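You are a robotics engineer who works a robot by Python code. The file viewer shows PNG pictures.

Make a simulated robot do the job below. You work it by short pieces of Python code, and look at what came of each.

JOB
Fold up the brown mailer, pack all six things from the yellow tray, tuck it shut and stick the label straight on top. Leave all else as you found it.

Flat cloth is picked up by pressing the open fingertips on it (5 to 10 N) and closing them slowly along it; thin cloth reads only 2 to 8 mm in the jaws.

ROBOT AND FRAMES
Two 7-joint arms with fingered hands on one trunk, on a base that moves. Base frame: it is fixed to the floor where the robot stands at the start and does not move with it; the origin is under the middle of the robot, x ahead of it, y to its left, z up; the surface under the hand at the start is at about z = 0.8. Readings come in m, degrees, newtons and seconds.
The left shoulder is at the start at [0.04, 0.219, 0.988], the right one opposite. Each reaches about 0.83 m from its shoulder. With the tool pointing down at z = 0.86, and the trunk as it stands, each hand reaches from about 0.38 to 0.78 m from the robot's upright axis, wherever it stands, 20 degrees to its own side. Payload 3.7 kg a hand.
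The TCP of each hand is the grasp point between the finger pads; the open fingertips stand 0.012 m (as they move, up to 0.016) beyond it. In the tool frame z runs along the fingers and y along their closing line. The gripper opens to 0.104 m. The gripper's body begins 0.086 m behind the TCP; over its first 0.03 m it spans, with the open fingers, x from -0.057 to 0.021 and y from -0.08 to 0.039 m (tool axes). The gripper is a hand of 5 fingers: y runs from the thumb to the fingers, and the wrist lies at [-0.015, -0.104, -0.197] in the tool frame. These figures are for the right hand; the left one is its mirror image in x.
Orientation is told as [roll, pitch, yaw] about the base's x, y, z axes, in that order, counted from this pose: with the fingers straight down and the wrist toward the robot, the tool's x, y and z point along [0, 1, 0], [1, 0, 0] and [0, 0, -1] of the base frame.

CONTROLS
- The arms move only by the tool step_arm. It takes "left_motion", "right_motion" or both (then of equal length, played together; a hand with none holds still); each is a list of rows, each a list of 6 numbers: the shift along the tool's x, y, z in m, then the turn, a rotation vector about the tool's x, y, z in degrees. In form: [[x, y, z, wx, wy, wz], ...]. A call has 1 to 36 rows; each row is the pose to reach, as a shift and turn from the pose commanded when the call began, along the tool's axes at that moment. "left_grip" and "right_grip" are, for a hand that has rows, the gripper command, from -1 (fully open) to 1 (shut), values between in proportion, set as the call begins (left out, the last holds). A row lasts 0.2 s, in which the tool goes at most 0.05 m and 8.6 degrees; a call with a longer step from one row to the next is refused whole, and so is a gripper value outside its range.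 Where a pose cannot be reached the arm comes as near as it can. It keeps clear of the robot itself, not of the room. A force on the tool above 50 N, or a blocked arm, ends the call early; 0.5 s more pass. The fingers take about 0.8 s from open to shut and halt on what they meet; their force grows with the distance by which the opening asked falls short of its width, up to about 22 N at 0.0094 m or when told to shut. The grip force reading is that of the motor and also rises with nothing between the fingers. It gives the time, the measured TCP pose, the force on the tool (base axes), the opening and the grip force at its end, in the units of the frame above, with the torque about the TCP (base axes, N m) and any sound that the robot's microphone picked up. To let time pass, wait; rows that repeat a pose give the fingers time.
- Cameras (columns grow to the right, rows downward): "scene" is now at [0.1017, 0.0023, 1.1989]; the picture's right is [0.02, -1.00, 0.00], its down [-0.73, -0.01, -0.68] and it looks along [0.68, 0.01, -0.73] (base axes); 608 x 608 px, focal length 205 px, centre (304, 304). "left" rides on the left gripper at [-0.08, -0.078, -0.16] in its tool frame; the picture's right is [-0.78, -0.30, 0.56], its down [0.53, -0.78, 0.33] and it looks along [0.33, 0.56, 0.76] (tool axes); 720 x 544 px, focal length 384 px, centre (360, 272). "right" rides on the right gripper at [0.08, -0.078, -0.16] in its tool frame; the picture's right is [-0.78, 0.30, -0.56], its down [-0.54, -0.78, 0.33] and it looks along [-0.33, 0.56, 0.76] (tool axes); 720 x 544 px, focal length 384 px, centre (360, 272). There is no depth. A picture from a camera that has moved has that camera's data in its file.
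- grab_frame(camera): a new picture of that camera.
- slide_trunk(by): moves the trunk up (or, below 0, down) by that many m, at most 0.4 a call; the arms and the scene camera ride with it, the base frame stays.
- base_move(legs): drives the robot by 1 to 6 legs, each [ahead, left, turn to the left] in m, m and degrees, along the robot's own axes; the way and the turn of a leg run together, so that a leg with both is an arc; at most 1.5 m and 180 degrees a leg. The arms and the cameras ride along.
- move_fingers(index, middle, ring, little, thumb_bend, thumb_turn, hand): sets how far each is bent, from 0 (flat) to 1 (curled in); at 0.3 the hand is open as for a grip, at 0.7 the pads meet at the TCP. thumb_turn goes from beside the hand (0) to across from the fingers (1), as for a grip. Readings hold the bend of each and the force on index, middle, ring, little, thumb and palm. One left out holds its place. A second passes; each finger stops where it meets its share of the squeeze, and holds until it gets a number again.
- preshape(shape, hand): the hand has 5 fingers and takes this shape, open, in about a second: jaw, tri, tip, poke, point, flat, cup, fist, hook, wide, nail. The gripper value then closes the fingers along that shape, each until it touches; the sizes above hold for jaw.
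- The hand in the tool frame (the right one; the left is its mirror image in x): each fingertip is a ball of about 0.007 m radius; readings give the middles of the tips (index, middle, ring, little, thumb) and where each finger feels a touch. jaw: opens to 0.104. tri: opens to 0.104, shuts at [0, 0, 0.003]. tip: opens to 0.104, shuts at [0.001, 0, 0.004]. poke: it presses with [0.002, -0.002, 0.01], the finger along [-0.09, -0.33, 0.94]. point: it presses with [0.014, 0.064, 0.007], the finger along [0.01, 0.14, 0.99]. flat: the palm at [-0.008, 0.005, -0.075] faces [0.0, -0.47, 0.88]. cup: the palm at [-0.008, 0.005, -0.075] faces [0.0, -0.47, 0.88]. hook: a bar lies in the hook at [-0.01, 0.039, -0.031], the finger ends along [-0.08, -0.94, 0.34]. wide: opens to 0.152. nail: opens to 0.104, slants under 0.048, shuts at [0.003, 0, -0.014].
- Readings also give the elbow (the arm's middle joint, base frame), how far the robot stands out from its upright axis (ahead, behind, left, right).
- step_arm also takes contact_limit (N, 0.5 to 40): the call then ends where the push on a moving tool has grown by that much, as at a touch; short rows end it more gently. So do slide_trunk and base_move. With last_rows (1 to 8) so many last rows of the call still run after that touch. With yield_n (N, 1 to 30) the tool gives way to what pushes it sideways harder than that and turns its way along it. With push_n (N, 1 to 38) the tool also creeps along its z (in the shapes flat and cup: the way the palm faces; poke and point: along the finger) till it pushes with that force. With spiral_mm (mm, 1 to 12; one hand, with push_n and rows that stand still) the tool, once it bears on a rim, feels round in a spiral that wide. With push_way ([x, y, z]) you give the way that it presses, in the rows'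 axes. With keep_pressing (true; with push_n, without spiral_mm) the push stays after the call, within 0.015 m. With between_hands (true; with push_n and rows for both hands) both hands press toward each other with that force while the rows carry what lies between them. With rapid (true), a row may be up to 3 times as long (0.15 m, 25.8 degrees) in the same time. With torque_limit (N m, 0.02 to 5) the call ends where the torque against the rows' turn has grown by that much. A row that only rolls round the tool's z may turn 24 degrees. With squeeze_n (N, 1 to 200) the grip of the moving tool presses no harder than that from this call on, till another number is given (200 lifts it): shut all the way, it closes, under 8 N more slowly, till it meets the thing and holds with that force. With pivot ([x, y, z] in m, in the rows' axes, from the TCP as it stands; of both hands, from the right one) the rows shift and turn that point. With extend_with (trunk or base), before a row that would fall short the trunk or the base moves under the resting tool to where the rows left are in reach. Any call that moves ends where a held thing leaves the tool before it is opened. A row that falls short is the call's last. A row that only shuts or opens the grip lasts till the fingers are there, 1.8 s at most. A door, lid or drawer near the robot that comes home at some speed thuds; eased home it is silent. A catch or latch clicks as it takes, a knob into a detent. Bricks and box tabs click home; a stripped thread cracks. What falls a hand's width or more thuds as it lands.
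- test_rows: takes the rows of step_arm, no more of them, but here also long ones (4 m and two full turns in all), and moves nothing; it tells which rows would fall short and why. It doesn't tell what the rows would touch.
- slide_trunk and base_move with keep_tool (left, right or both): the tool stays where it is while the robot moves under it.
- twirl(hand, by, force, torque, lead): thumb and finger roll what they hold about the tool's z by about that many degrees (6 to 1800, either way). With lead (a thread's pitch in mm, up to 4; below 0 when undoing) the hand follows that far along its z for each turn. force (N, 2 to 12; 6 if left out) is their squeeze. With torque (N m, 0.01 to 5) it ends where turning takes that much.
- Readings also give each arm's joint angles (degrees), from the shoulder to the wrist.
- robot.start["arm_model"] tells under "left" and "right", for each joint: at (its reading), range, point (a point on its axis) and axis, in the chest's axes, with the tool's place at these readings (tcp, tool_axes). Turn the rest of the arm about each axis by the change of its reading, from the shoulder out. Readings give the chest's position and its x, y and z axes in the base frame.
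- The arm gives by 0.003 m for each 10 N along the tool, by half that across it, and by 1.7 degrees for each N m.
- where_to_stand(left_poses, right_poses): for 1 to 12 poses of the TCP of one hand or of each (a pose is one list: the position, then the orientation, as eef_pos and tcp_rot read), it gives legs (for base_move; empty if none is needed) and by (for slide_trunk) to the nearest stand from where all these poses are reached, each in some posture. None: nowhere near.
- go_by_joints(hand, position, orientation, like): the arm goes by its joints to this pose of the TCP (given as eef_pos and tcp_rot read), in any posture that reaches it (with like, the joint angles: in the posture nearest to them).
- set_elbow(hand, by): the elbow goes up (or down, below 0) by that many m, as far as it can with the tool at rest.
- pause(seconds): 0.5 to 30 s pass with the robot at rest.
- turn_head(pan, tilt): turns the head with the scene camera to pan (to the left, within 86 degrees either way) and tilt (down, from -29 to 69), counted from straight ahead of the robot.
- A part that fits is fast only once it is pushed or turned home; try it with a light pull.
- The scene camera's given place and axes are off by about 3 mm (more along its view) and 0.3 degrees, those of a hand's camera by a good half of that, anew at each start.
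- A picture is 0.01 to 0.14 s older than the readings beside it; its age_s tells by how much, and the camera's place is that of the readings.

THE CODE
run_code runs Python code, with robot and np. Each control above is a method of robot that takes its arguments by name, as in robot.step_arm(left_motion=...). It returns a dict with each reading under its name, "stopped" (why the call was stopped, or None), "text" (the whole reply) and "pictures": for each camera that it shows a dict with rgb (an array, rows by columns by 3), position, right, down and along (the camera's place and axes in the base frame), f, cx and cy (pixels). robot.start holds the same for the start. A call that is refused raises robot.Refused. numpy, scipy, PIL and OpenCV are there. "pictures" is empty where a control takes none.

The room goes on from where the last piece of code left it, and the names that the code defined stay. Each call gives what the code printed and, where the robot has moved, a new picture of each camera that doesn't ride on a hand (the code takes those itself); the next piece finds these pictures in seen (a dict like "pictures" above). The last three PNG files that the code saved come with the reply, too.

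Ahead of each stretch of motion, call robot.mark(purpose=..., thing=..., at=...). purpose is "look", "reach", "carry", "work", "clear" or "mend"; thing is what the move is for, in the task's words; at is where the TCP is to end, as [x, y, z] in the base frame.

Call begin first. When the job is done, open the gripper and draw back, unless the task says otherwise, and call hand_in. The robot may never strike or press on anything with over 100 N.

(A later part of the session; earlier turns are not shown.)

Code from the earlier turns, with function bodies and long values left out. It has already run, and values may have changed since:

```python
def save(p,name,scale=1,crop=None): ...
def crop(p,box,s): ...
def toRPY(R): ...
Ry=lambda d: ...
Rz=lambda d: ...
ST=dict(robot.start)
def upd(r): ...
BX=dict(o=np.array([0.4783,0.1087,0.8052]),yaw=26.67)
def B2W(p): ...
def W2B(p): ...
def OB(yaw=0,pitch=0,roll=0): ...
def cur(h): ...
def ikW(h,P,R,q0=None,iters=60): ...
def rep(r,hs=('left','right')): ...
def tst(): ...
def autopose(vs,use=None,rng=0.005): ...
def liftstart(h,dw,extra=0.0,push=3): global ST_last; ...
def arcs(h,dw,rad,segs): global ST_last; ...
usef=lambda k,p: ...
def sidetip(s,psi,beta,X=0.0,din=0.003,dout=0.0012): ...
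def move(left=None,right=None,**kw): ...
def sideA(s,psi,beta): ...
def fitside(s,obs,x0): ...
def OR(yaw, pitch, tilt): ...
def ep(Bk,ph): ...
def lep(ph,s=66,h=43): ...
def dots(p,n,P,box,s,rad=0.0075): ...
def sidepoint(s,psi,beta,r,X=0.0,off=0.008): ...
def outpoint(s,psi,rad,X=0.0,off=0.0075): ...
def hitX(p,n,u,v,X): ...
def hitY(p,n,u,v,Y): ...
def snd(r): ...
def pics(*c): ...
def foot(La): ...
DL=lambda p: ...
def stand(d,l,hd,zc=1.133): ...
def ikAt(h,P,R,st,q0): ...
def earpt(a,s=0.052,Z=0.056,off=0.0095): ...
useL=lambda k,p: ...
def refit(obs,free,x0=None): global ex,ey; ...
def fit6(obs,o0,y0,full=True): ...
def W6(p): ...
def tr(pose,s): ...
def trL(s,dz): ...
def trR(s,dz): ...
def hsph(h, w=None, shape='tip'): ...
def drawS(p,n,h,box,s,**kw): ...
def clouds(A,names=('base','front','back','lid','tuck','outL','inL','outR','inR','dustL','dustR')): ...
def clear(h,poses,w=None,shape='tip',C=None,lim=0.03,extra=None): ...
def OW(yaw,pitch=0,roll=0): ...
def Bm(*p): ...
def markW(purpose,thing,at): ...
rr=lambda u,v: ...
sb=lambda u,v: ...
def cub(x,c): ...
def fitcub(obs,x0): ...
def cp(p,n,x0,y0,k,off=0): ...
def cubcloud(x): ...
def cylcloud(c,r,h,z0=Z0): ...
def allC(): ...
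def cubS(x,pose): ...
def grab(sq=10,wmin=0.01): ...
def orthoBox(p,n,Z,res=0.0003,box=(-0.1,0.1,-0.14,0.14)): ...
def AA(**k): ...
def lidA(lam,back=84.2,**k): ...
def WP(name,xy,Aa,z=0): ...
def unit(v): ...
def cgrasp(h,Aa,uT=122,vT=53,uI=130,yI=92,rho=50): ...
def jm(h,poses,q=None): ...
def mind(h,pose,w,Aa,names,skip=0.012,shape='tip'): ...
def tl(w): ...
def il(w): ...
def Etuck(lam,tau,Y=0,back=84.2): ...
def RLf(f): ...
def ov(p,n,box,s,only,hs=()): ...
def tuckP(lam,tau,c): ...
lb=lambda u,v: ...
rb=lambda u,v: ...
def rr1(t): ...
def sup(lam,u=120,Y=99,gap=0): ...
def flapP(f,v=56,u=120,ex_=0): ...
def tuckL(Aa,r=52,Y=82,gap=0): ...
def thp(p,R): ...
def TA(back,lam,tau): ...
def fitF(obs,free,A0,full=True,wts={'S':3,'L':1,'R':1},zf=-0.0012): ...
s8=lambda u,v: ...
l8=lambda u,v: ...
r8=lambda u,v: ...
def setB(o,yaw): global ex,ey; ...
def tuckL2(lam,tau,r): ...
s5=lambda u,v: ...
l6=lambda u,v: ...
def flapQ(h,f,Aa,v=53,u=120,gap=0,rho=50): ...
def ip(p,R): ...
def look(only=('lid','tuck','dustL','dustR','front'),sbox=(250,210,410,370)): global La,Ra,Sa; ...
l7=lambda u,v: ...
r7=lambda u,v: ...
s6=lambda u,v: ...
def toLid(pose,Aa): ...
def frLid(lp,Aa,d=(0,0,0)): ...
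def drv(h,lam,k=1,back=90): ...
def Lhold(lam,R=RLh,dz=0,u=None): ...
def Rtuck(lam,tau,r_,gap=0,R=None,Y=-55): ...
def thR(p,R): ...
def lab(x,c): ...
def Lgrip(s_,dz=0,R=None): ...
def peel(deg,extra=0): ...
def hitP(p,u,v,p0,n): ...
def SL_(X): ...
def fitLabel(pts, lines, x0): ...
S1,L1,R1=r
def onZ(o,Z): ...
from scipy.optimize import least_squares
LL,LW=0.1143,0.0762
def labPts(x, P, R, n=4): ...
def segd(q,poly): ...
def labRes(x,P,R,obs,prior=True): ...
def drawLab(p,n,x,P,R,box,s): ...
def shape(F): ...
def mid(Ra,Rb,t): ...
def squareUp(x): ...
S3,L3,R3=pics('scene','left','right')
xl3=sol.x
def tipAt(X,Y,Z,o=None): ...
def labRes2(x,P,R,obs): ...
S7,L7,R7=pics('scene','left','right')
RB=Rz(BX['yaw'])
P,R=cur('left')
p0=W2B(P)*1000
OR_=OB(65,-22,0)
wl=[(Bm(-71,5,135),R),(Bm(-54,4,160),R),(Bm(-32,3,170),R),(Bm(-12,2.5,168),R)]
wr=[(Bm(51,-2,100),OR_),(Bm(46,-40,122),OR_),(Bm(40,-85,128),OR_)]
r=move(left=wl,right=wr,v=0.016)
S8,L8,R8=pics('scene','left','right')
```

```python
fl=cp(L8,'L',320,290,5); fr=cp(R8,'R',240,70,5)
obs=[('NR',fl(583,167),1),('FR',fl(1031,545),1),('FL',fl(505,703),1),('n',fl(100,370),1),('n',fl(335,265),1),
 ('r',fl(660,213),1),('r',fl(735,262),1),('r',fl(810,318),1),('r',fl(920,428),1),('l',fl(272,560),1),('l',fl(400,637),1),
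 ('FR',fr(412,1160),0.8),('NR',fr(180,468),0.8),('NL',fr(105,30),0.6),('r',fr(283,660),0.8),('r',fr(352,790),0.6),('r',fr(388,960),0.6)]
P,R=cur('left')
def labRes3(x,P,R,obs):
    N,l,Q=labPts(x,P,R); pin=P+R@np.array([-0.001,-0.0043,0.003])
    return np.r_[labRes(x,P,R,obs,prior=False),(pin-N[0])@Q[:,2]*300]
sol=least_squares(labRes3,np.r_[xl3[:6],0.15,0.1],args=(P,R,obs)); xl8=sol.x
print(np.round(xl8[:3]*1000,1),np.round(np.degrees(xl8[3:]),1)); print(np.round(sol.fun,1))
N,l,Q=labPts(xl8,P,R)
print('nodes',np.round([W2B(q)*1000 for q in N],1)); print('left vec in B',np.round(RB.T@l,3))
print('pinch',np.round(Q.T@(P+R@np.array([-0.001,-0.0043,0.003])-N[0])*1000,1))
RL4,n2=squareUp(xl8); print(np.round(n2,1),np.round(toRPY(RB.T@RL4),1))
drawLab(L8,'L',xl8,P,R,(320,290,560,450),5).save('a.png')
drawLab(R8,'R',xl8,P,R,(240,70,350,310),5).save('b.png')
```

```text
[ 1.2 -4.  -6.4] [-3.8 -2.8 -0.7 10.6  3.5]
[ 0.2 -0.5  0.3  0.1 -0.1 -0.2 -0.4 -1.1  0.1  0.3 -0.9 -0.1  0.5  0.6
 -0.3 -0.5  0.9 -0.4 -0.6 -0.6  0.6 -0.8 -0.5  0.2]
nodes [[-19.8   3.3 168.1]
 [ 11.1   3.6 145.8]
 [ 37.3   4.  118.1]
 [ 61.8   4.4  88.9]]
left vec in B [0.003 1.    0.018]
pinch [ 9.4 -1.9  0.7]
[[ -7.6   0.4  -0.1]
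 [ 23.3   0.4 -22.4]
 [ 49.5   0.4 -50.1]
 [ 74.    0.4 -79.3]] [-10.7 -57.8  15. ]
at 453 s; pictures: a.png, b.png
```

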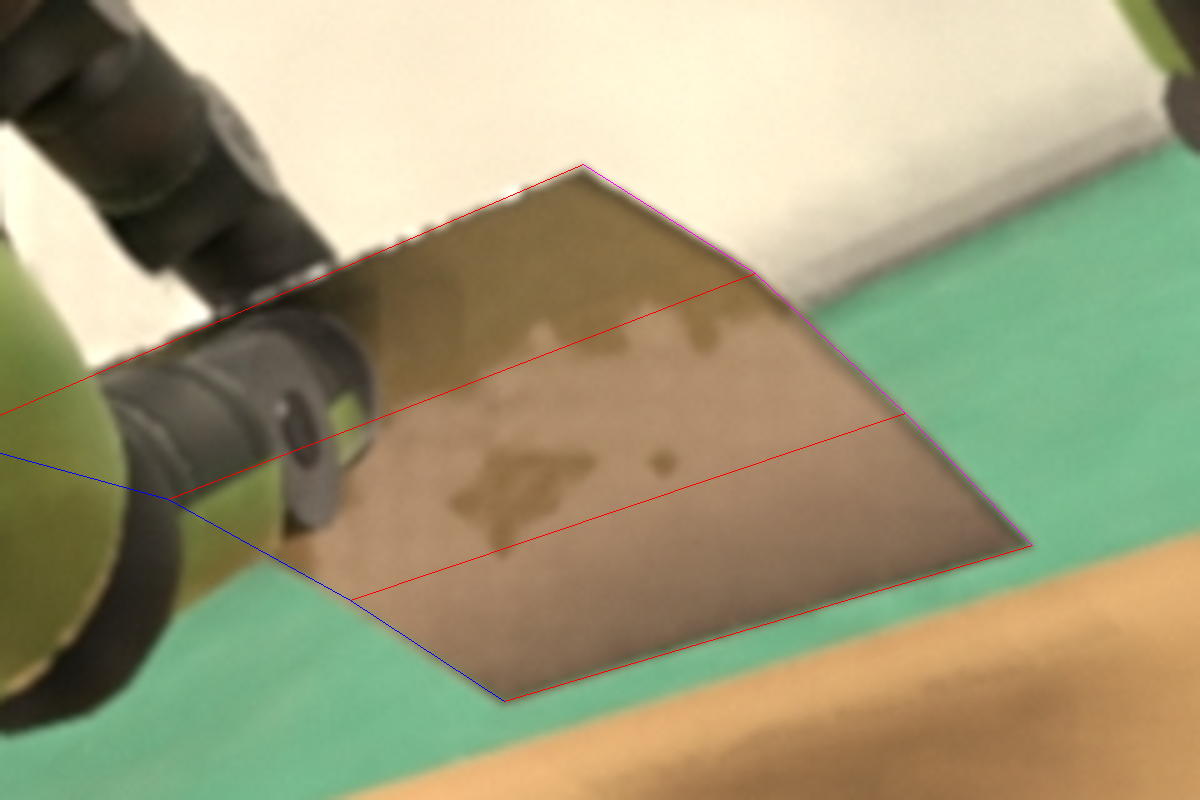

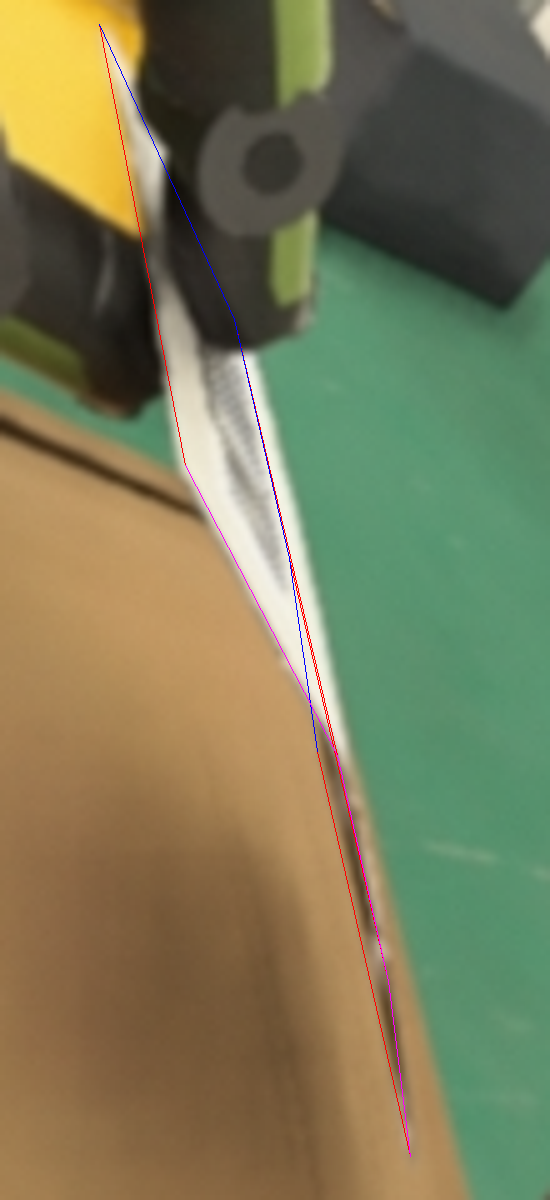

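```python
Ls=LL/3*1000
def shape3(th0,F):
    th=th0.copy()
    for _ in range(300):
        dx=Ls*np.cos(np.radians(th)); arm=np.array([dx[i:].sum() for i in range(1,3)])
        th=0.7*th+0.3*(th0-np.r_[0,np.cumsum(F*arm)])
    return th
wl=[]
for F,dp in ((0,0),(0.1,0.5),(0.2,1.2),(0.28,2),(0.35,3),(0.41,4),(0.46,5),(None,5)):
    Rk=RB@Ry(dp)@RB.T@RL4
    N2,_,_=labPts(xl8,np.zeros(3),Rk); n2=(RB.T@N2.T).T*1000
    th0=np.array([np.degrees(np.arctan2(-(b-a)[2],(b-a)[0])) for a,b in zip(n2[:-1],n2[1:])])
    th=shape3(th0,F) if F is not None else np.array([th0[0],3,1])
    dx=n2[0,0]+(Ls*np.cos(np.radians(th))).sum(); dz=n2[0,2]-(Ls*np.sin(np.radians(th))).sum()
    p=np.array([58-dx,-n2[-1,1]-0.7,74-dz]); print(F,np.round(th),np.round(p,1)); wl.append((Bm(*p),Rk))
s=np.array(hsph('left',0.008,'tip')); q=(RB.T@Rk@s[:,:3].T).T*1000; low=q[:,2]-s[:,3]*1000; i=np.argsort(low)[:4]; print(np.round(np.c_[q[i],low[i]],0).tolist())
```

```text
0 [36. 47. 50.] [-16.   -1.1 153.3]
0.1 [36. 41. 42.] [-22.   -1.1 147.3]
0.2 [37. 35. 32.] [-28.3  -1.1 139. ]
0.28 [38. 29. 23.] [-32.7  -1.1 130.9]
0.35 [39. 24. 15.] [-35.5  -1.1 123.4]
0.41 [40. 20.  9.] [-37.   -1.1 116.9]
0.46 [41. 17.  3.] [-37.6  -1.1 111.9]
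None [41.  3.  1.] [-39.4  -1.1 101. ]
[[-37.0, -5.0, -13.0, -22.0], [-26.0, -4.0, -12.0, -21.0], [-15.0, -3.0, -11.0, -20.0], [-5.0, -1.0, -10.0, -19.0]]
at 453 s; pictures: none, as the robot has not moved
```

```python
wl[-1]=(Bm(-39.5,-1.1,99.7),wl[-1][1])
markW('carry','label',wl[-1][0])
r=move(left=wl,v=0.008,contact_limit=4)
S9,L9,R9=pics('scene','left','right')
orthoBox(R9,'R',0.074).save('a.png'); save(L9,'b.png',1.5); save(R9,'c.png',1.5)
```

```text
left_touch : [[-0.0011, -0.0046, 0.0037], None, None, None, [-0.0012, -0.005, 0.0026]]
   left joints allow a turn about the tool's z of : [110.0, -30.0]
L t=456.4 B [-40.7  -3.1 101.3] rpy [ -8.9 -52.9  13.3] F [ 0.4 -0.2 -0.1] w 0.0 ff [3.5, 0.0, 0.0, 0.0, 3.2, 0.0]
at 456 s; pictures: scene, a.png, b.png, c.png
```

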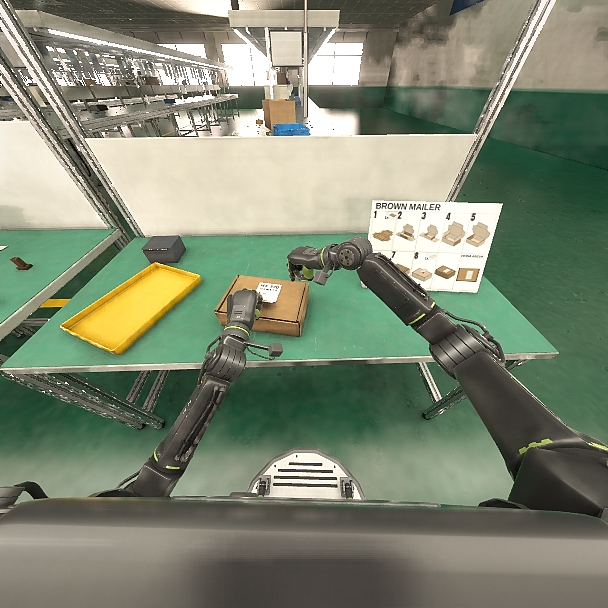

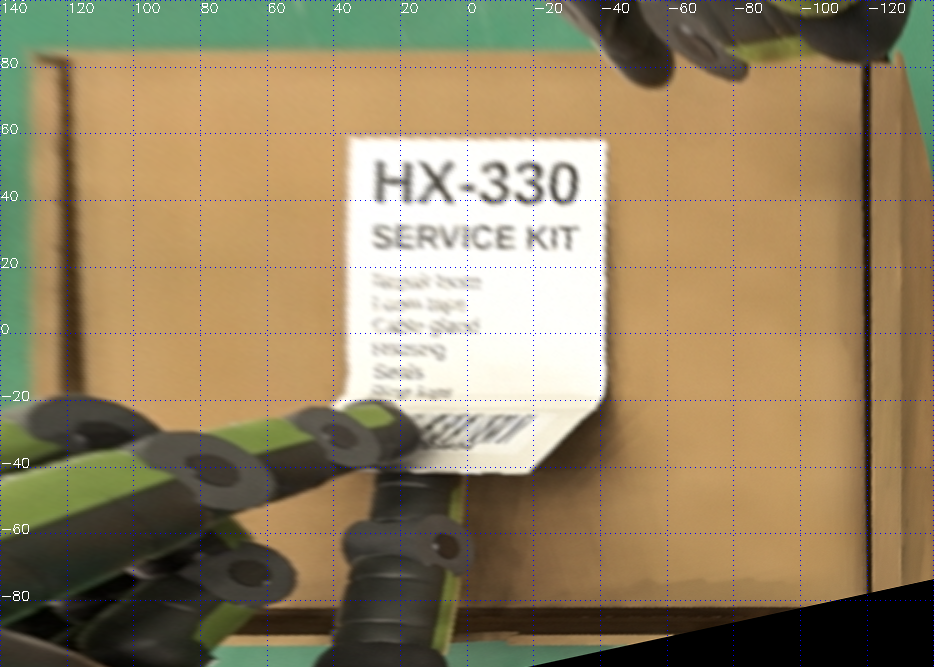

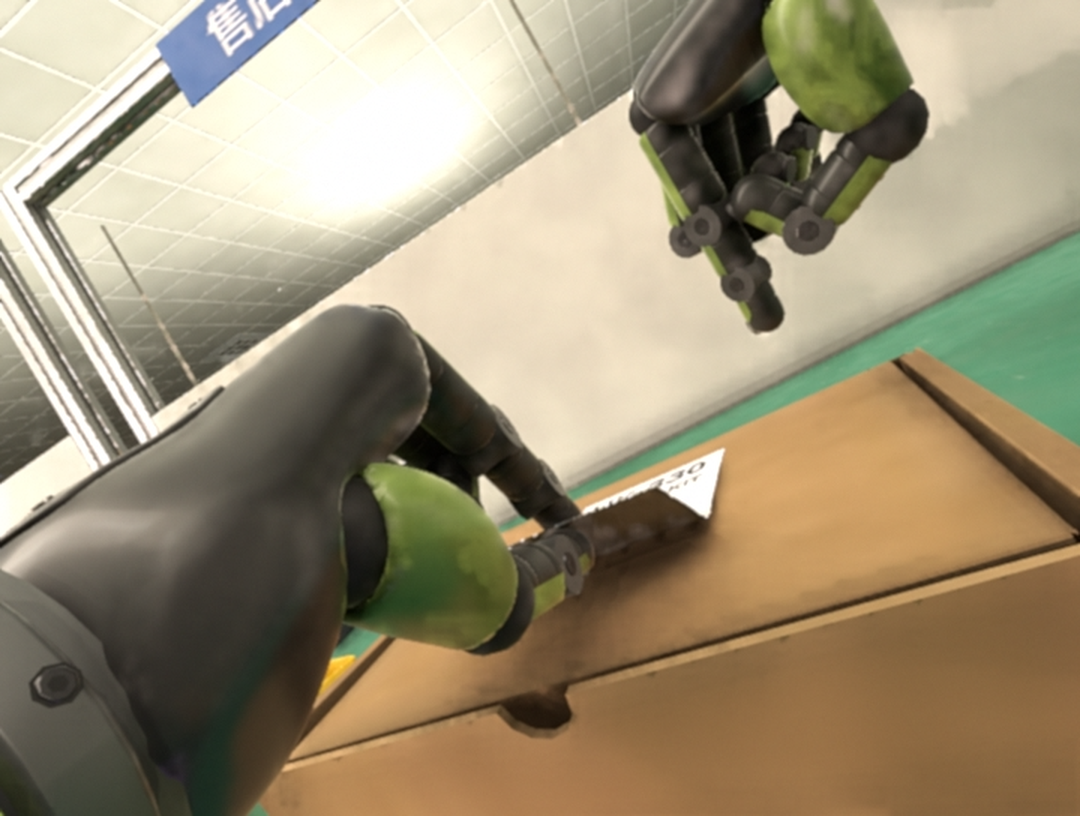

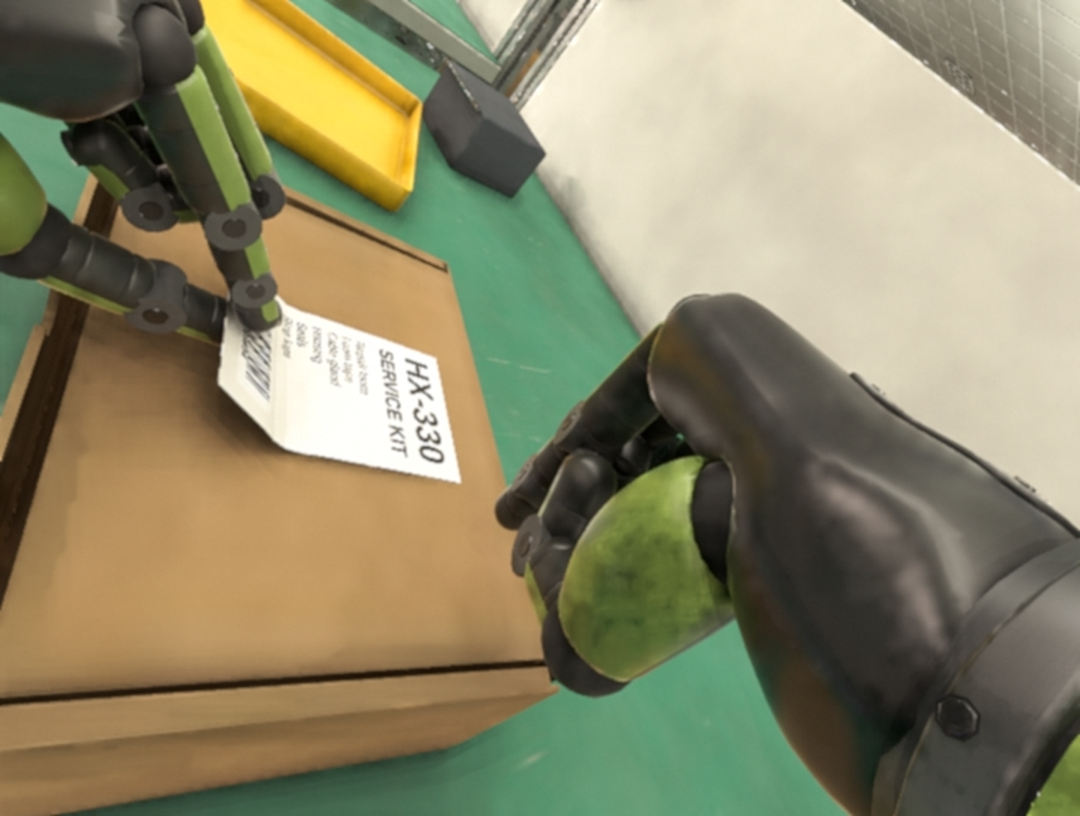

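```python
OR_=OB(72,-18,0)
PL,RLc=cur('left'); sl=np.array(hsph('left',0.0,'tip')); CL=(RLc@sl[:,:3].T).T+PL
sr=np.array(hsph('right',0.0,'tip'))
for X in (39,4):
    p=tipAt(X,-3,74); CR=(OR_@sr[:,:3].T).T+p
    d=np.linalg.norm(CL[:,None]-CR[None],axis=2)-sl[:,3][:,None]-sr[:,3][None]; i,j=np.unravel_index(d.argmin(),d.shape)
    print(X,round(d.min()*1000),np.round(W2B(CL[i])*1000),np.round(W2B(CR[j])*1000), np.round(ikW('right',p,OR_)[0]))
markW('reach','label',tipAt(39,-3,78))
r=move(right=[(tipAt(39,-35,104),OR_),(tipAt(39,-7,88),OR_),(tipAt(39,-3,77.5),OR_)],v=0.025)
markW('work','label',tipAt(39,-3,74))
r=robot.step_arm(right_motion=[[0,0,0,0,0,0]]*9,push_n=12); upd(r); rep(r)
S10,L10,R10=pics('scene','left','right')
orthoBox(R10,'R',0.074).save('a.png'); save(L10,'b.png',1.5); save(R10,'c.png',1.5)
print(ST['right_fingertips'][0])
```

```text
39 53 [-38.  -4. 123.] [ 27. -46. 135.] [ 63.   3. -55.  61.  69. -50. -24.]
4 26 [-34.  -3. 105.] [  1. -19.  87.] [ 60.   6. -56.  72.  63. -51. -14.]
   left_touch : [[-0.0026, -0.0042, 0.0029], None, None, None, [-0.0008, -0.0048, 0.0044]]
   right joints allow a turn about the tool's z of : [100.0, -30.0]
R t=458.0 B [41.7 -3.  87.7] rpy [  0.3 -18.   71.5] F [-0.5 -0.6  0.5] w 0.0 ff [0.1, 0.1, 0.1, 0.0, 0.0, 0.1]
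   left_mean force : [0.88, -0.13, -1.53]
   left_touch : [[-0.0022, -0.0037, 0.0022], None, None, None, [-0.0009, -0.0051, 0.0041]]
   right_mean force : [-1.56, -0.8, 9.39]
   right_touch : [[0.0046, 0.0022, 0.0101], None, None, None, None]
   right joints allow a turn about the tool's z of : [100.0, -30.0]
L t=460.2 B [-40.7  -2.9 101.1] rpy [ -8.8 -53.   13.3] F [ 1.1  0.2 -1.9] w 0.0 ff [6.2, 0.1, 0.1, 0.0, 6.1, 0.0]
R t=460.2 B [41.3 -2.4 82.6] rpy [  0.1 -18.6  71.8] F [-3.1 -1.1 11. ] w 0.0 ff [11.0, 0.0, 0.0, 0.0, 0.1, 0.0]
[0.0029, -0.0009, 0.0024]
at 460 s; pictures: scene, a.png, b.png, c.png
```

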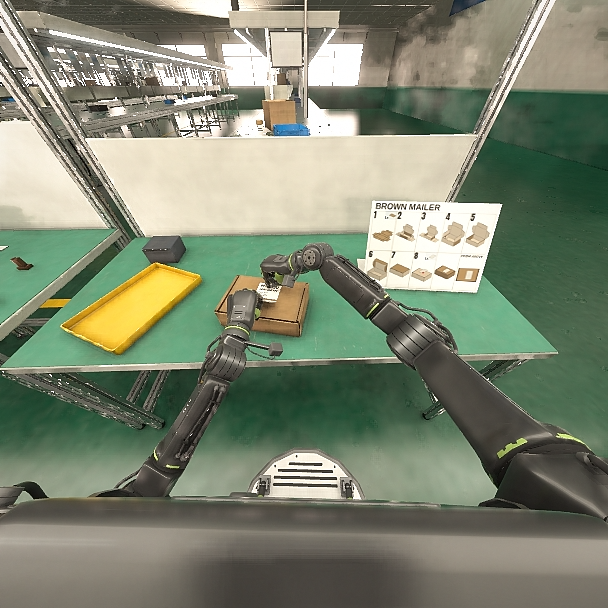

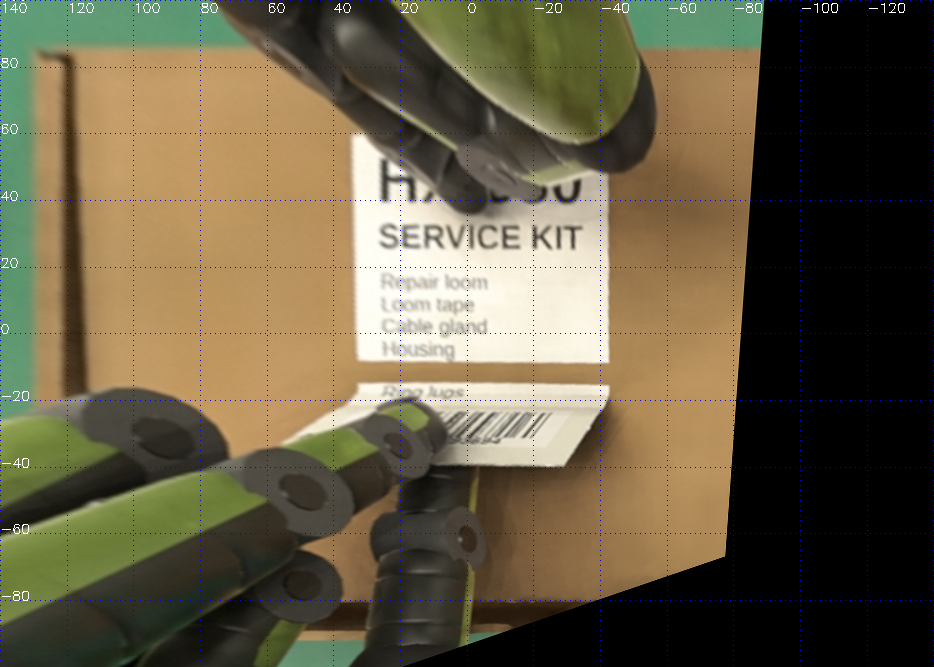

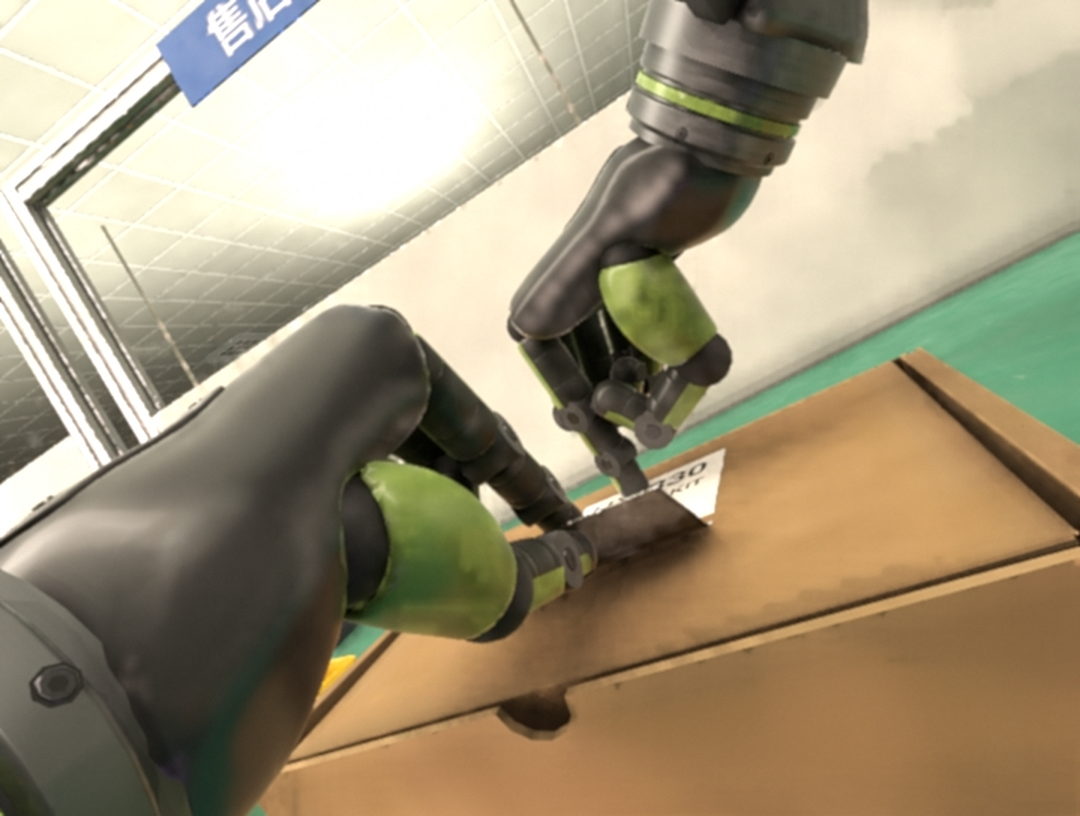

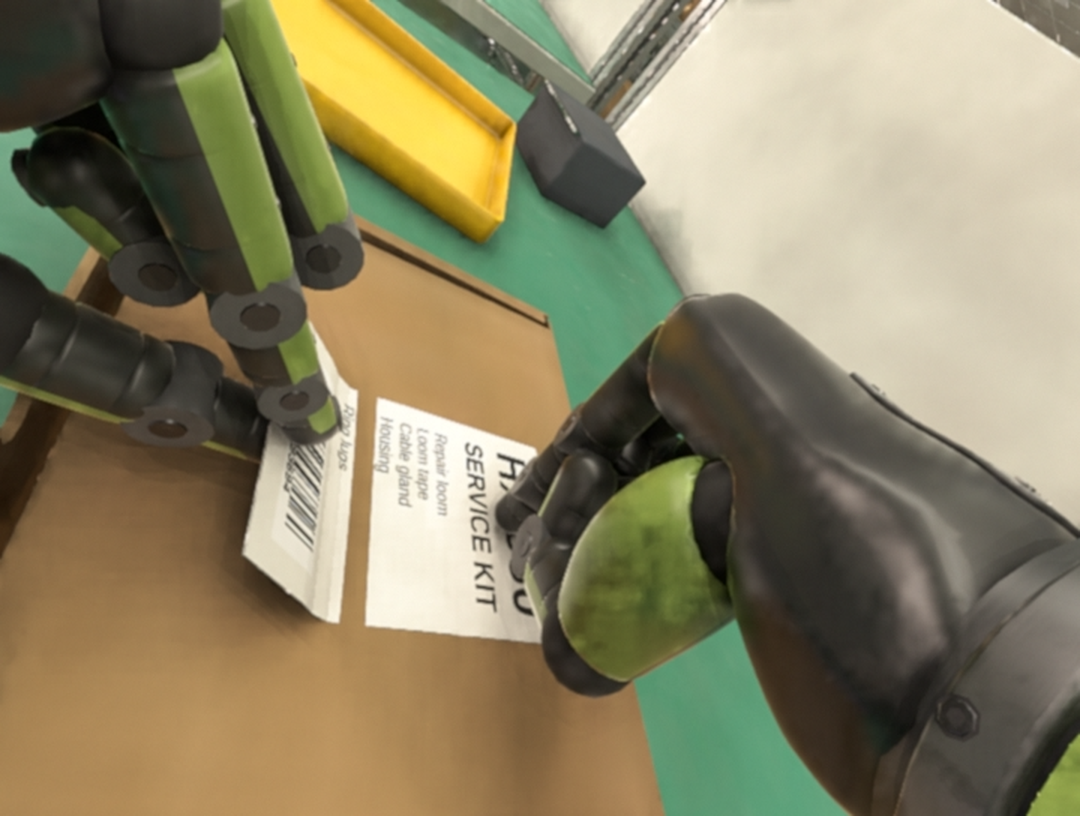

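```python
markW('work','label',tipAt(4,-3,73))
r=move(right=[(tipAt(39,-3,81),OR_),(tipAt(22,-3,84),OR_),(tipAt(5,-3,81),OR_),(tipAt(4,-3,76.5),OR_)],raw=True)
r=robot.step_arm(right_motion=[[0,0,0,0,0,0]]*7,push_n=12,keep_pressing=True); upd(r); rep(r)
print(ST['left_bend'])
markW('clear','label',cur('left')[0])
r=robot.move_fingers(index=0.55,hand='left'); upd(r); rep(r)
print(ST['left_bend'],ST['left_fingertips'],ST['left_touch'])
S11,L11,R11=pics('scene','left','right')
orthoBox(R11,'R',0.074).save('a.png'); save(L11,'b.png',1.5); save(R11,'c.png',1.5)
```

```text
left_touch : [[-0.0023, -0.0044, 0.0026], None, None, None, [-0.0009, -0.0051, 0.0038]]
   right_touch : [[0.0044, 0.0052, 0.0112], None, None, None, None]
   right joints allow a turn about the tool's z of : [100.0, -50.0]
R t=461.4 B [ 7.4 -5.5 82. ] rpy [  0.2 -17.7  71.7] F [0.2 0.7 3.6] w 0.0 ff [3.5, 0.0, 0.0, 0.0, 0.1, 0.0]
   left_mean force : [1.43, -0.22, -2.34]
   left_touch : [[-0.0012, -0.0026, 0.0034], None, None, None, [-0.0004, -0.0037, 0.0038]]
   right_mean force : [0.12, 0.35, 9.87]
   right_still pressing with : 12
   right_touch : [[0.0038, 0.0044, 0.0111], None, None, None, None]
   right joints allow a turn about the tool's z of : [90.0, -50.0]
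L t=463.0 B [-39.1  -1.2  98.8] rpy [ -9.  -52.9  13.3] F [ 1.8 -0.3 -2.1] w 0.0 ff [5.3, 0.0, 0.0, 0.0, 6.0, 0.0]
R t=463.0 B [ 7.3 -5.  81.5] rpy [  0.2 -18.4  71.8] F [ 0.3  1.  12. ] w 0.0 ff [12.3, 0.1, 0.0, 0.0, 0.0, 0.1]
[0.71, 1.0, 1.0, 1.0, 0.7, 1.0]
   left_mean force : [1.0, 0.22, -1.25]
   left_touch : [None, None, None, None, [-0.0023, -0.003, 0.0048]]
   right_mean force : [-0.03, 1.22, 12.45]
   right_still pressing with : 12
   right_touch : [[0.0051, 0.0036, 0.0104], None, None, None, None]
L t=464.3 B [-40.5  -1.7 101. ] rpy [ -8.9 -53.   13.3] F [ 0.6  0.3 -1.1] w 0.0019 ff [0.0, 0.0, 0.0, 0.1, 0.9, 0.0]
R t=464.3 B [ 6.6 -3.9 82.8] rpy [  0.2 -18.4  71.8] F [ 0.7  1.6 12. ] w 0.0 ff [12.1, 0.0, 0.0, 0.1, 0.1, 0.0]
[0.7, 1.0, 1.0, 1.0, 0.7, 1.0] [[-0.0024, 0.0072, 0.0026], [0.0079, -0.002, -0.0582], [0.0251, -0.0044, -0.0651], [0.0349, -0.0061, -0.0699], [-0.0018, -0.0102, 0.0048]] [None, None, None, None, [-0.0023, -0.003, 0.0048]]
at 464 s; pictures: scene, a.png, b.png, c.png
```

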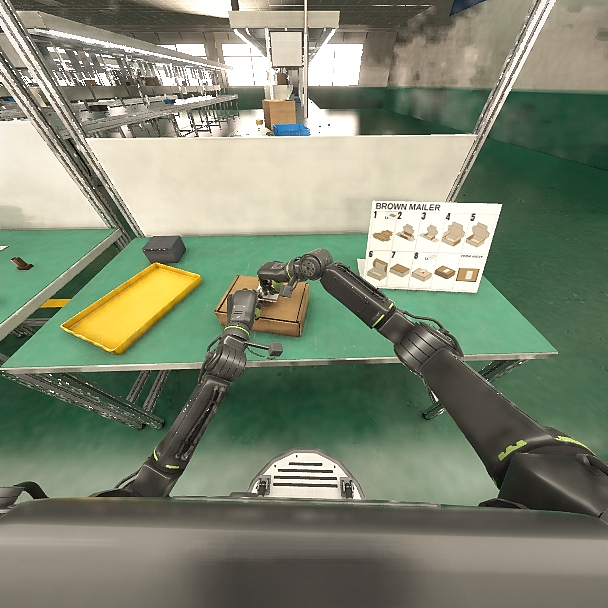

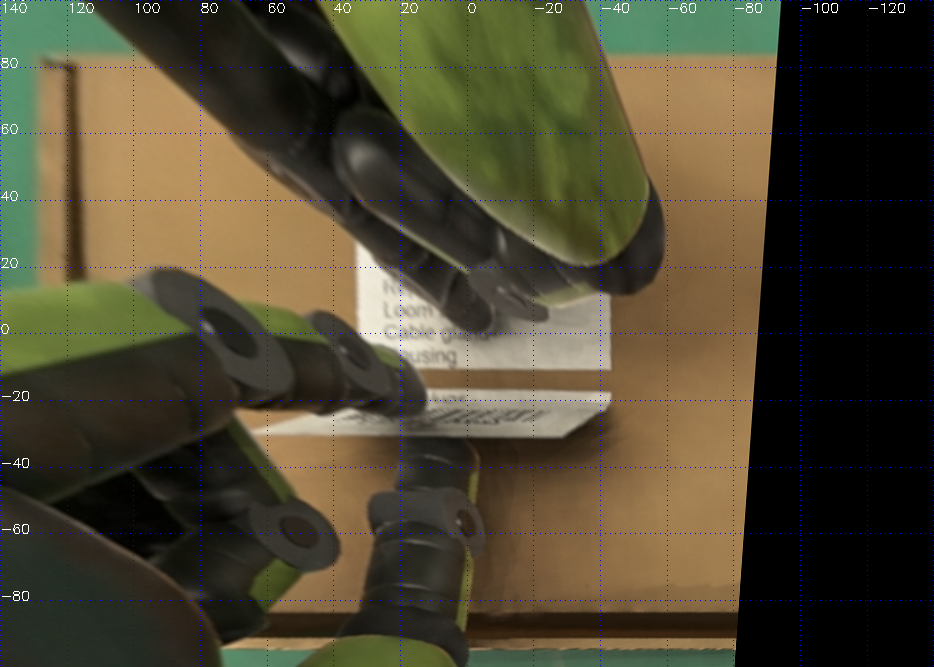

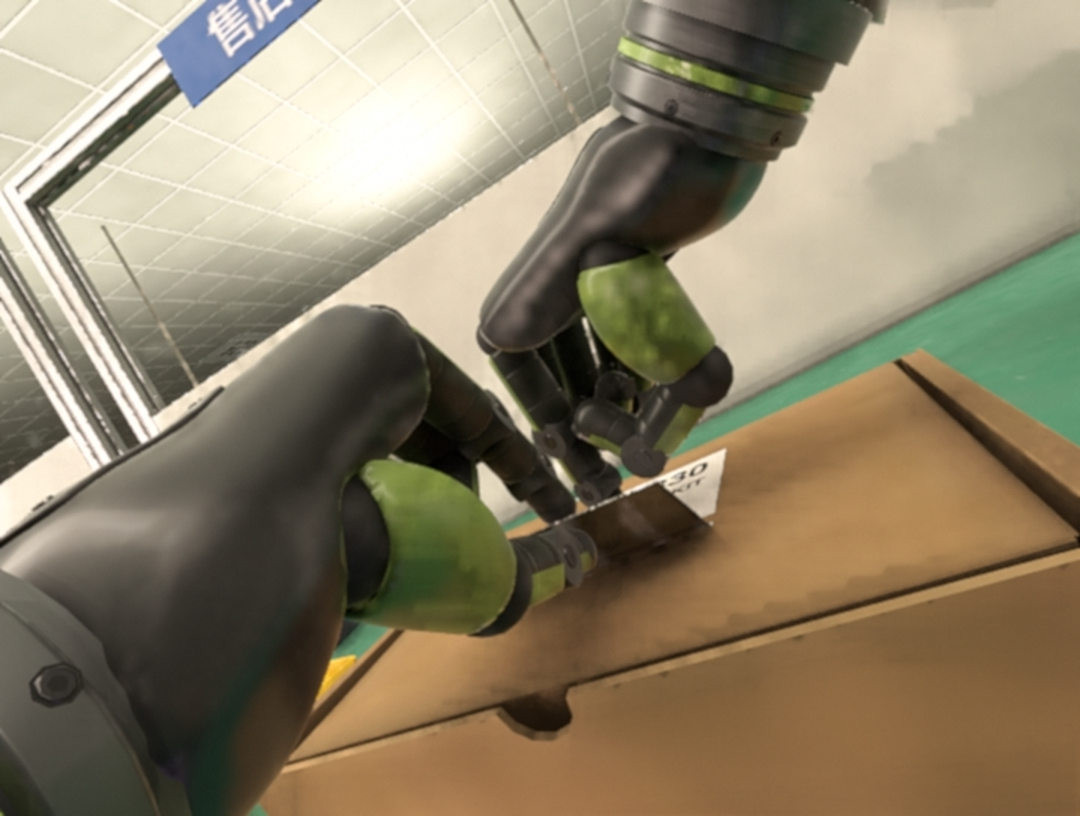

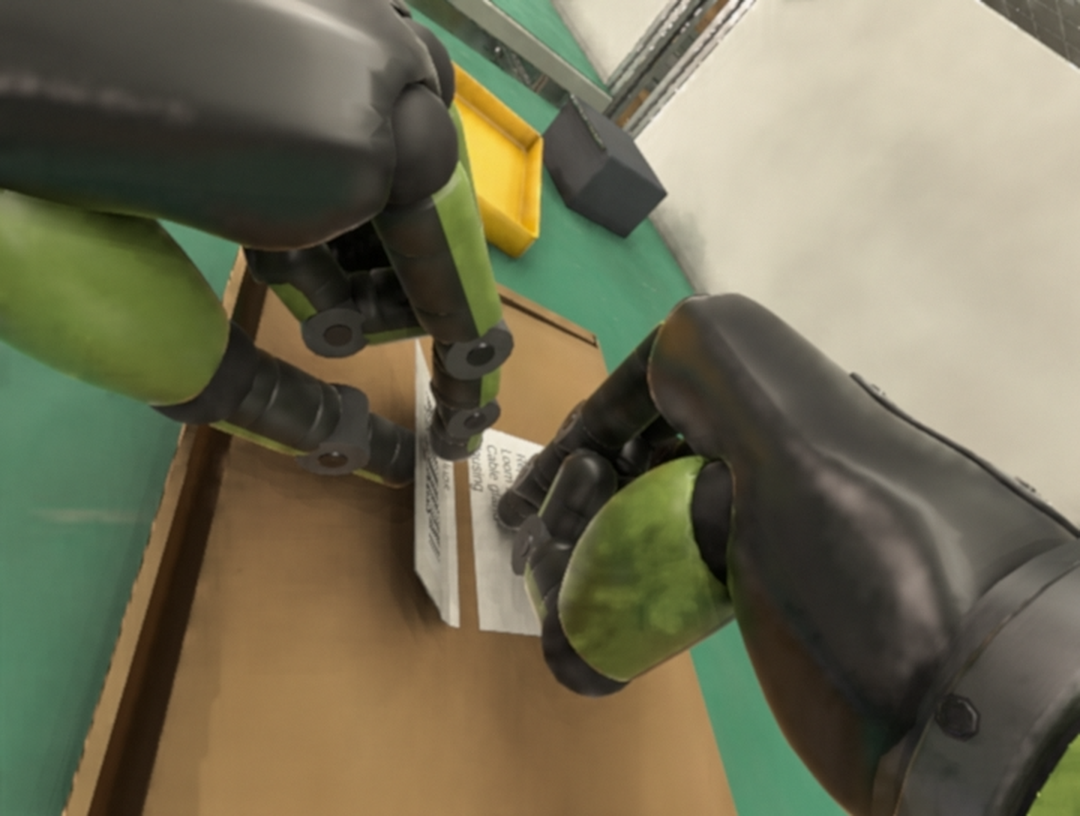

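```python
P,R=cur('left'); p0=W2B(P)*1000
wl=[(Bm(*(p0+np.array([dx,0,dz]))),R) for dx,dz in ((-2,0),(-5,0),(-9,0),(-13,0),(-18,0),(-23,0.5),(-28,1),(-33,2))]
markW('clear','label',wl[-1][0])
r=move(left=wl,raw=True,contact_limit=5)
print(r['stopped'],ST['left_bend'],ST['left_fingertips'],r.get('left_touch'),ST['right_ft_force'])
S12,L12,R12=pics('scene','left','right')
orthoBox(R12,'R',0.074).save('a.png'); save(L12,'b.png',1.5); save(R12,'c.png',1.5)
```

```text
STOPPED: stopped in row 4 (left hand): the force on the tool changed by as much as was asked; the commanded pose now lies on the row's line, as far along as the tool got
   left_touch : [None, None, None, None, [-0.0023, -0.0032, 0.003]]
   right_still pressing with : 12
   right_touch : [[0.0049, 0.0047, 0.011], None, None, None, None]
   left joints allow a turn about the tool's z of : [110.0, -30.0]
   stopped in row 4 (left hand) : the force on the tool changed by as much as was asked; the commanded pose now lies on the row's line, as far along as the tool got
L t=465.6 B [-45.   -0.4  98.7] rpy [ -8.9 -53.   13.3] F [ 0.1 -0.3 -0.4] w 0.0122 ff [0.0, 0.1, 0.0, 0.1, 0.6, 0.1]
stopped in row 4 (left hand): the force on the tool changed by as much as was asked; the commanded pose now lies on the row's line, as far along as the tool got [0.6, 1.0, 1.0, 1.0, 0.71, 1.0] [[0.0005, 0.0181, 0.005], [0.0079, -0.002, -0.0582], [0.0251, -0.0044, -0.0651], [0.0349, -0.0061, -0.0699], [-0.0018, -0.0102, 0.0048]] [None, None, None, None, [-0.0023, -0.0032, 0.003]] [1.1, 1.9, 11.8]
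at 466 s; pictures: scene, a.png, b.png, c.png
```

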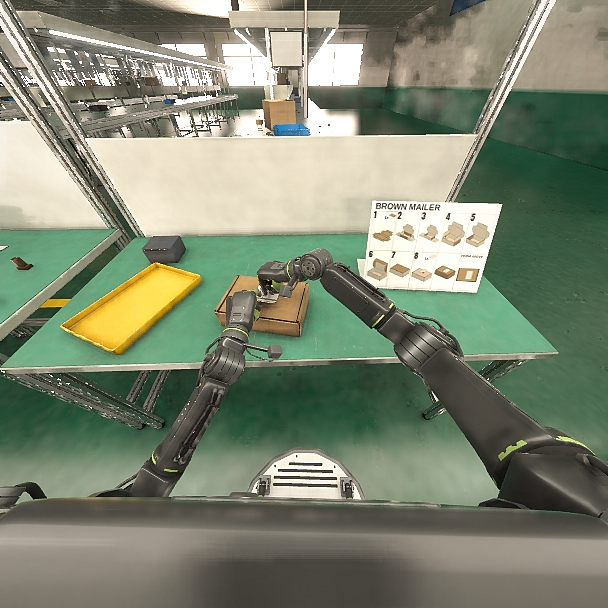

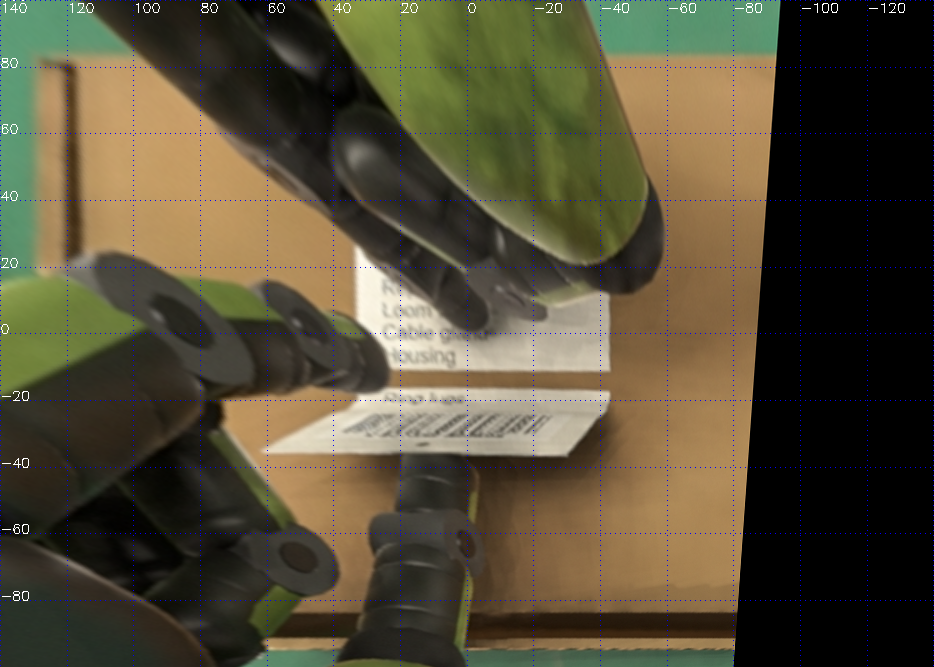

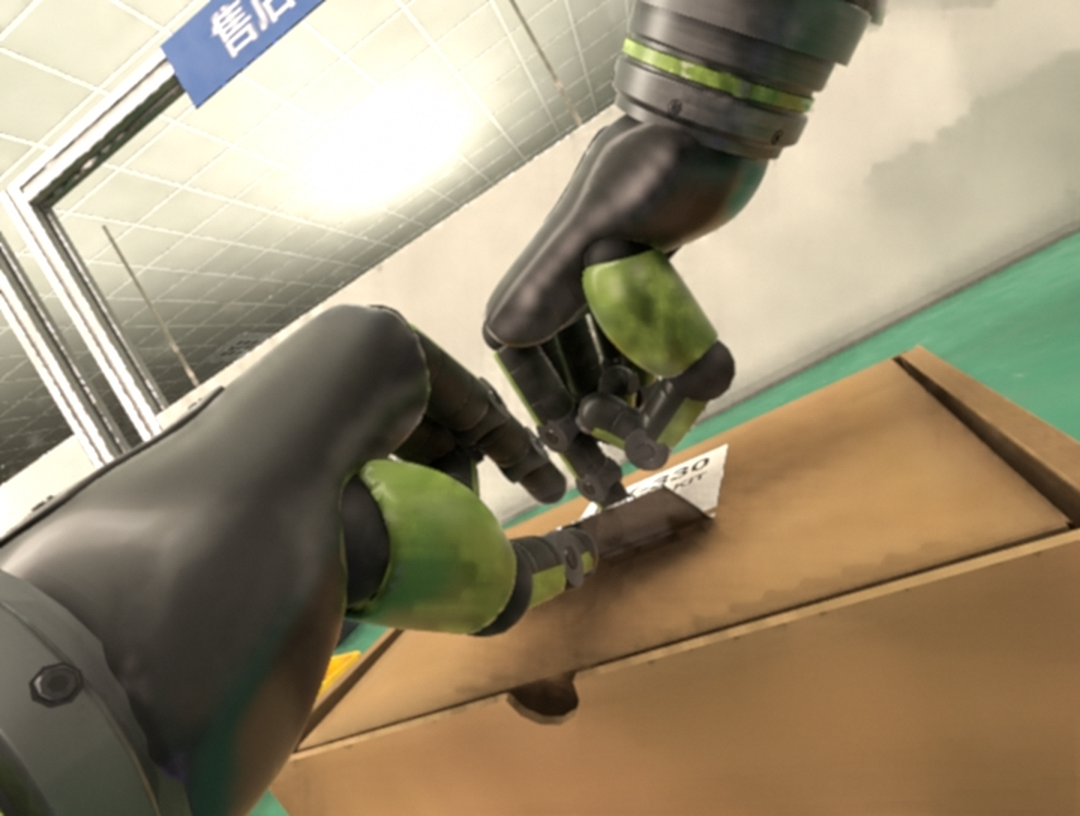

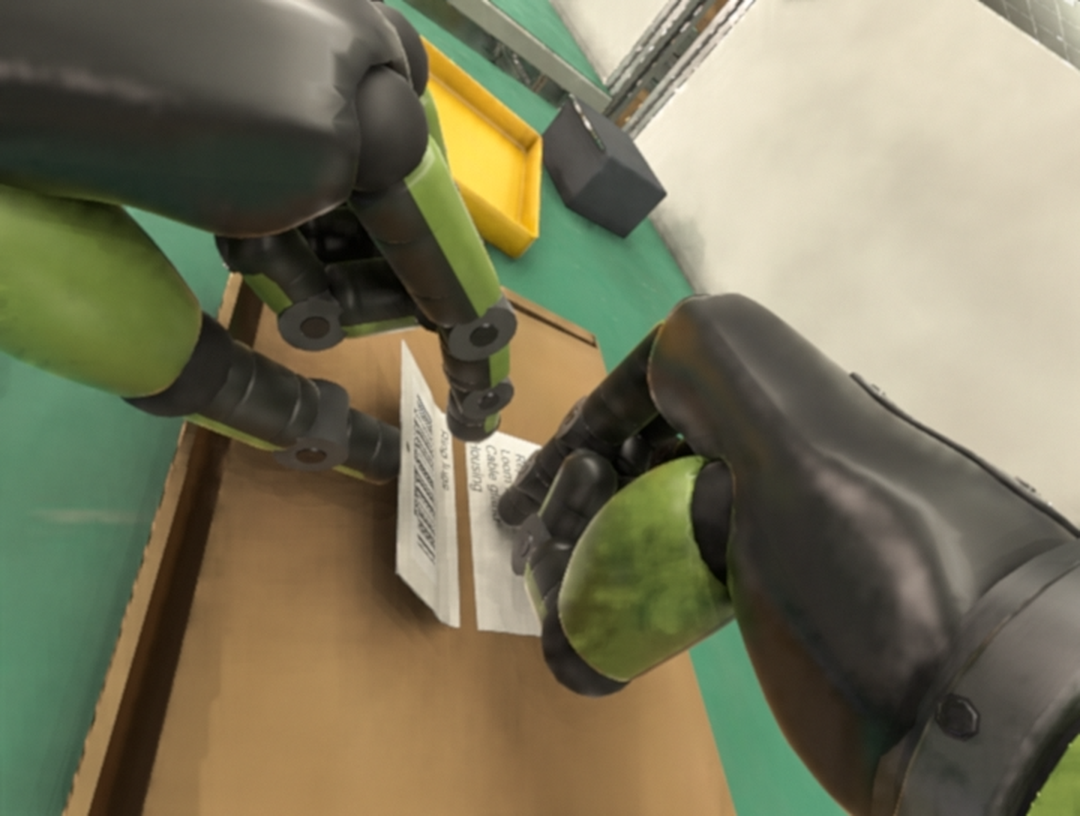

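```python
def refit(obs,P,R,pin,x0):
    def f(x):
        N,l,Q=labPts(x,P,R); return np.r_[labRes(x,P,R,obs,prior=False),(P+R@pin-N[0])@Q[:,2]*300]
    s=least_squares(f,x0); N,l,Q=labPts(s.x,P,R); return s,N,Q
def toolOf(p,n):
    # tool pose from the hand camera's own data
    sx=-1 if n=='L' else 1
    c=np.array([0.08*sx,-0.078,-0.16]); 
    rt=np.array([-0.78,0.30*sx,-0.56*sx]); al_=np.array([-0.33*sx,0.56,0.76])
    return None
fl=cp(L3,'L',320,290,5)
o3=[('NR',fl(556,98),1),('FR',fl(1044,572),1),('FL',fl(502,745),1),('n',fl(90,318),1),('n',fl(320,207),1),('r',fl(640,168),1),('r',fl(712,222),1),('r',fl(812,307),1),('r',fl(905,410),1),('r',fl(1000,520),1),('l',fl(226,545),1),('l',fl(400,675),1)]
fl=cp(L8,'L',320,290,5)
o8=[('NR',fl(583,167),1),('FR',fl(1031,545),1),('FL',fl(505,703),1),('n',fl(100,370),1),('n',fl(335,265),1),('r',fl(660,213),1),('r',fl(735,262),1),('r',fl(810,318),1),('r',fl(920,428),1),('l',fl(272,560),1),('l',fl(400,637),1)]
fl=cp(L1,'L',320,290,5)
o1=[('NR',fl(560,128),1),('FR',fl(1027,587),1),('FL',fl(482,715),1),('n',fl(80,308),1),('n',fl(315,212),1),('r',fl(700,238),1),('r',fl(770,308),1),('r',fl(830,370),1),('r',fl(940,485),1),('l',fl(248,538),1),('l',fl(385,660),1)]
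Pn,Rn=cur('left')
def camR(p): return np.array([p['right'],p['down'],p['along']]).T
Rct=Rn.T@camR(L12); pct=Rn.T@(L12['position']-Pn)
for nm,p,o,pin,tc in (('1',L1,o1,[-0.002,-0.001,0.003],[-0.0009,-0.0061,0.0017]),('3',L3,o3,[-0.002,-0.001,0.003],[-0.0009,-0.0061,0.0017]),('8',L8,o8,[-0.001,-0.0043,0.003],[0.0005,-0.0106,0.0014])):
    R_=camR(p)@Rct.T; P_=p['position']-R_@pct
    s,N,Q=refit(o,P_,R_,np.array(pin),xl8)
    print(nm,np.round(np.abs(s.fun).max(),1),'pinch',np.round(Q.T@(P_+R_@np.array(pin)-N[0])*1000,1),'thumb c',np.round(Q.T@(P_+R_@np.array(tc)-N[0])*1000,1),np.round(np.degrees(s.x[3:]),1))
crop(R12,(240,210,340,430),5).save('a.png'); crop(R11,(240,210,340,430),5).save('b.png'); crop(L12,(330,290,500,410),7).save('c.png')
```

```text
1 2.1 pinch [12.8 -0.1  0.3] thumb c [12.3 -0.  -5. ] [-0.9  2.  -0.5 12.2 -1.4]
3 1.1 pinch [15.   1.2  2. ] thumb c [14.5  1.6 -3.3] [-5.1  1.2 -0.9 11.   4.2]
8 0.9 pinch [10.   0.5  0.6] thumb c [ 8.8  1.  -5.9] [-3.7 -2.9 -0.7 10.7  3.4]
at 466 s; pictures: a.png, b.png, c.png
```

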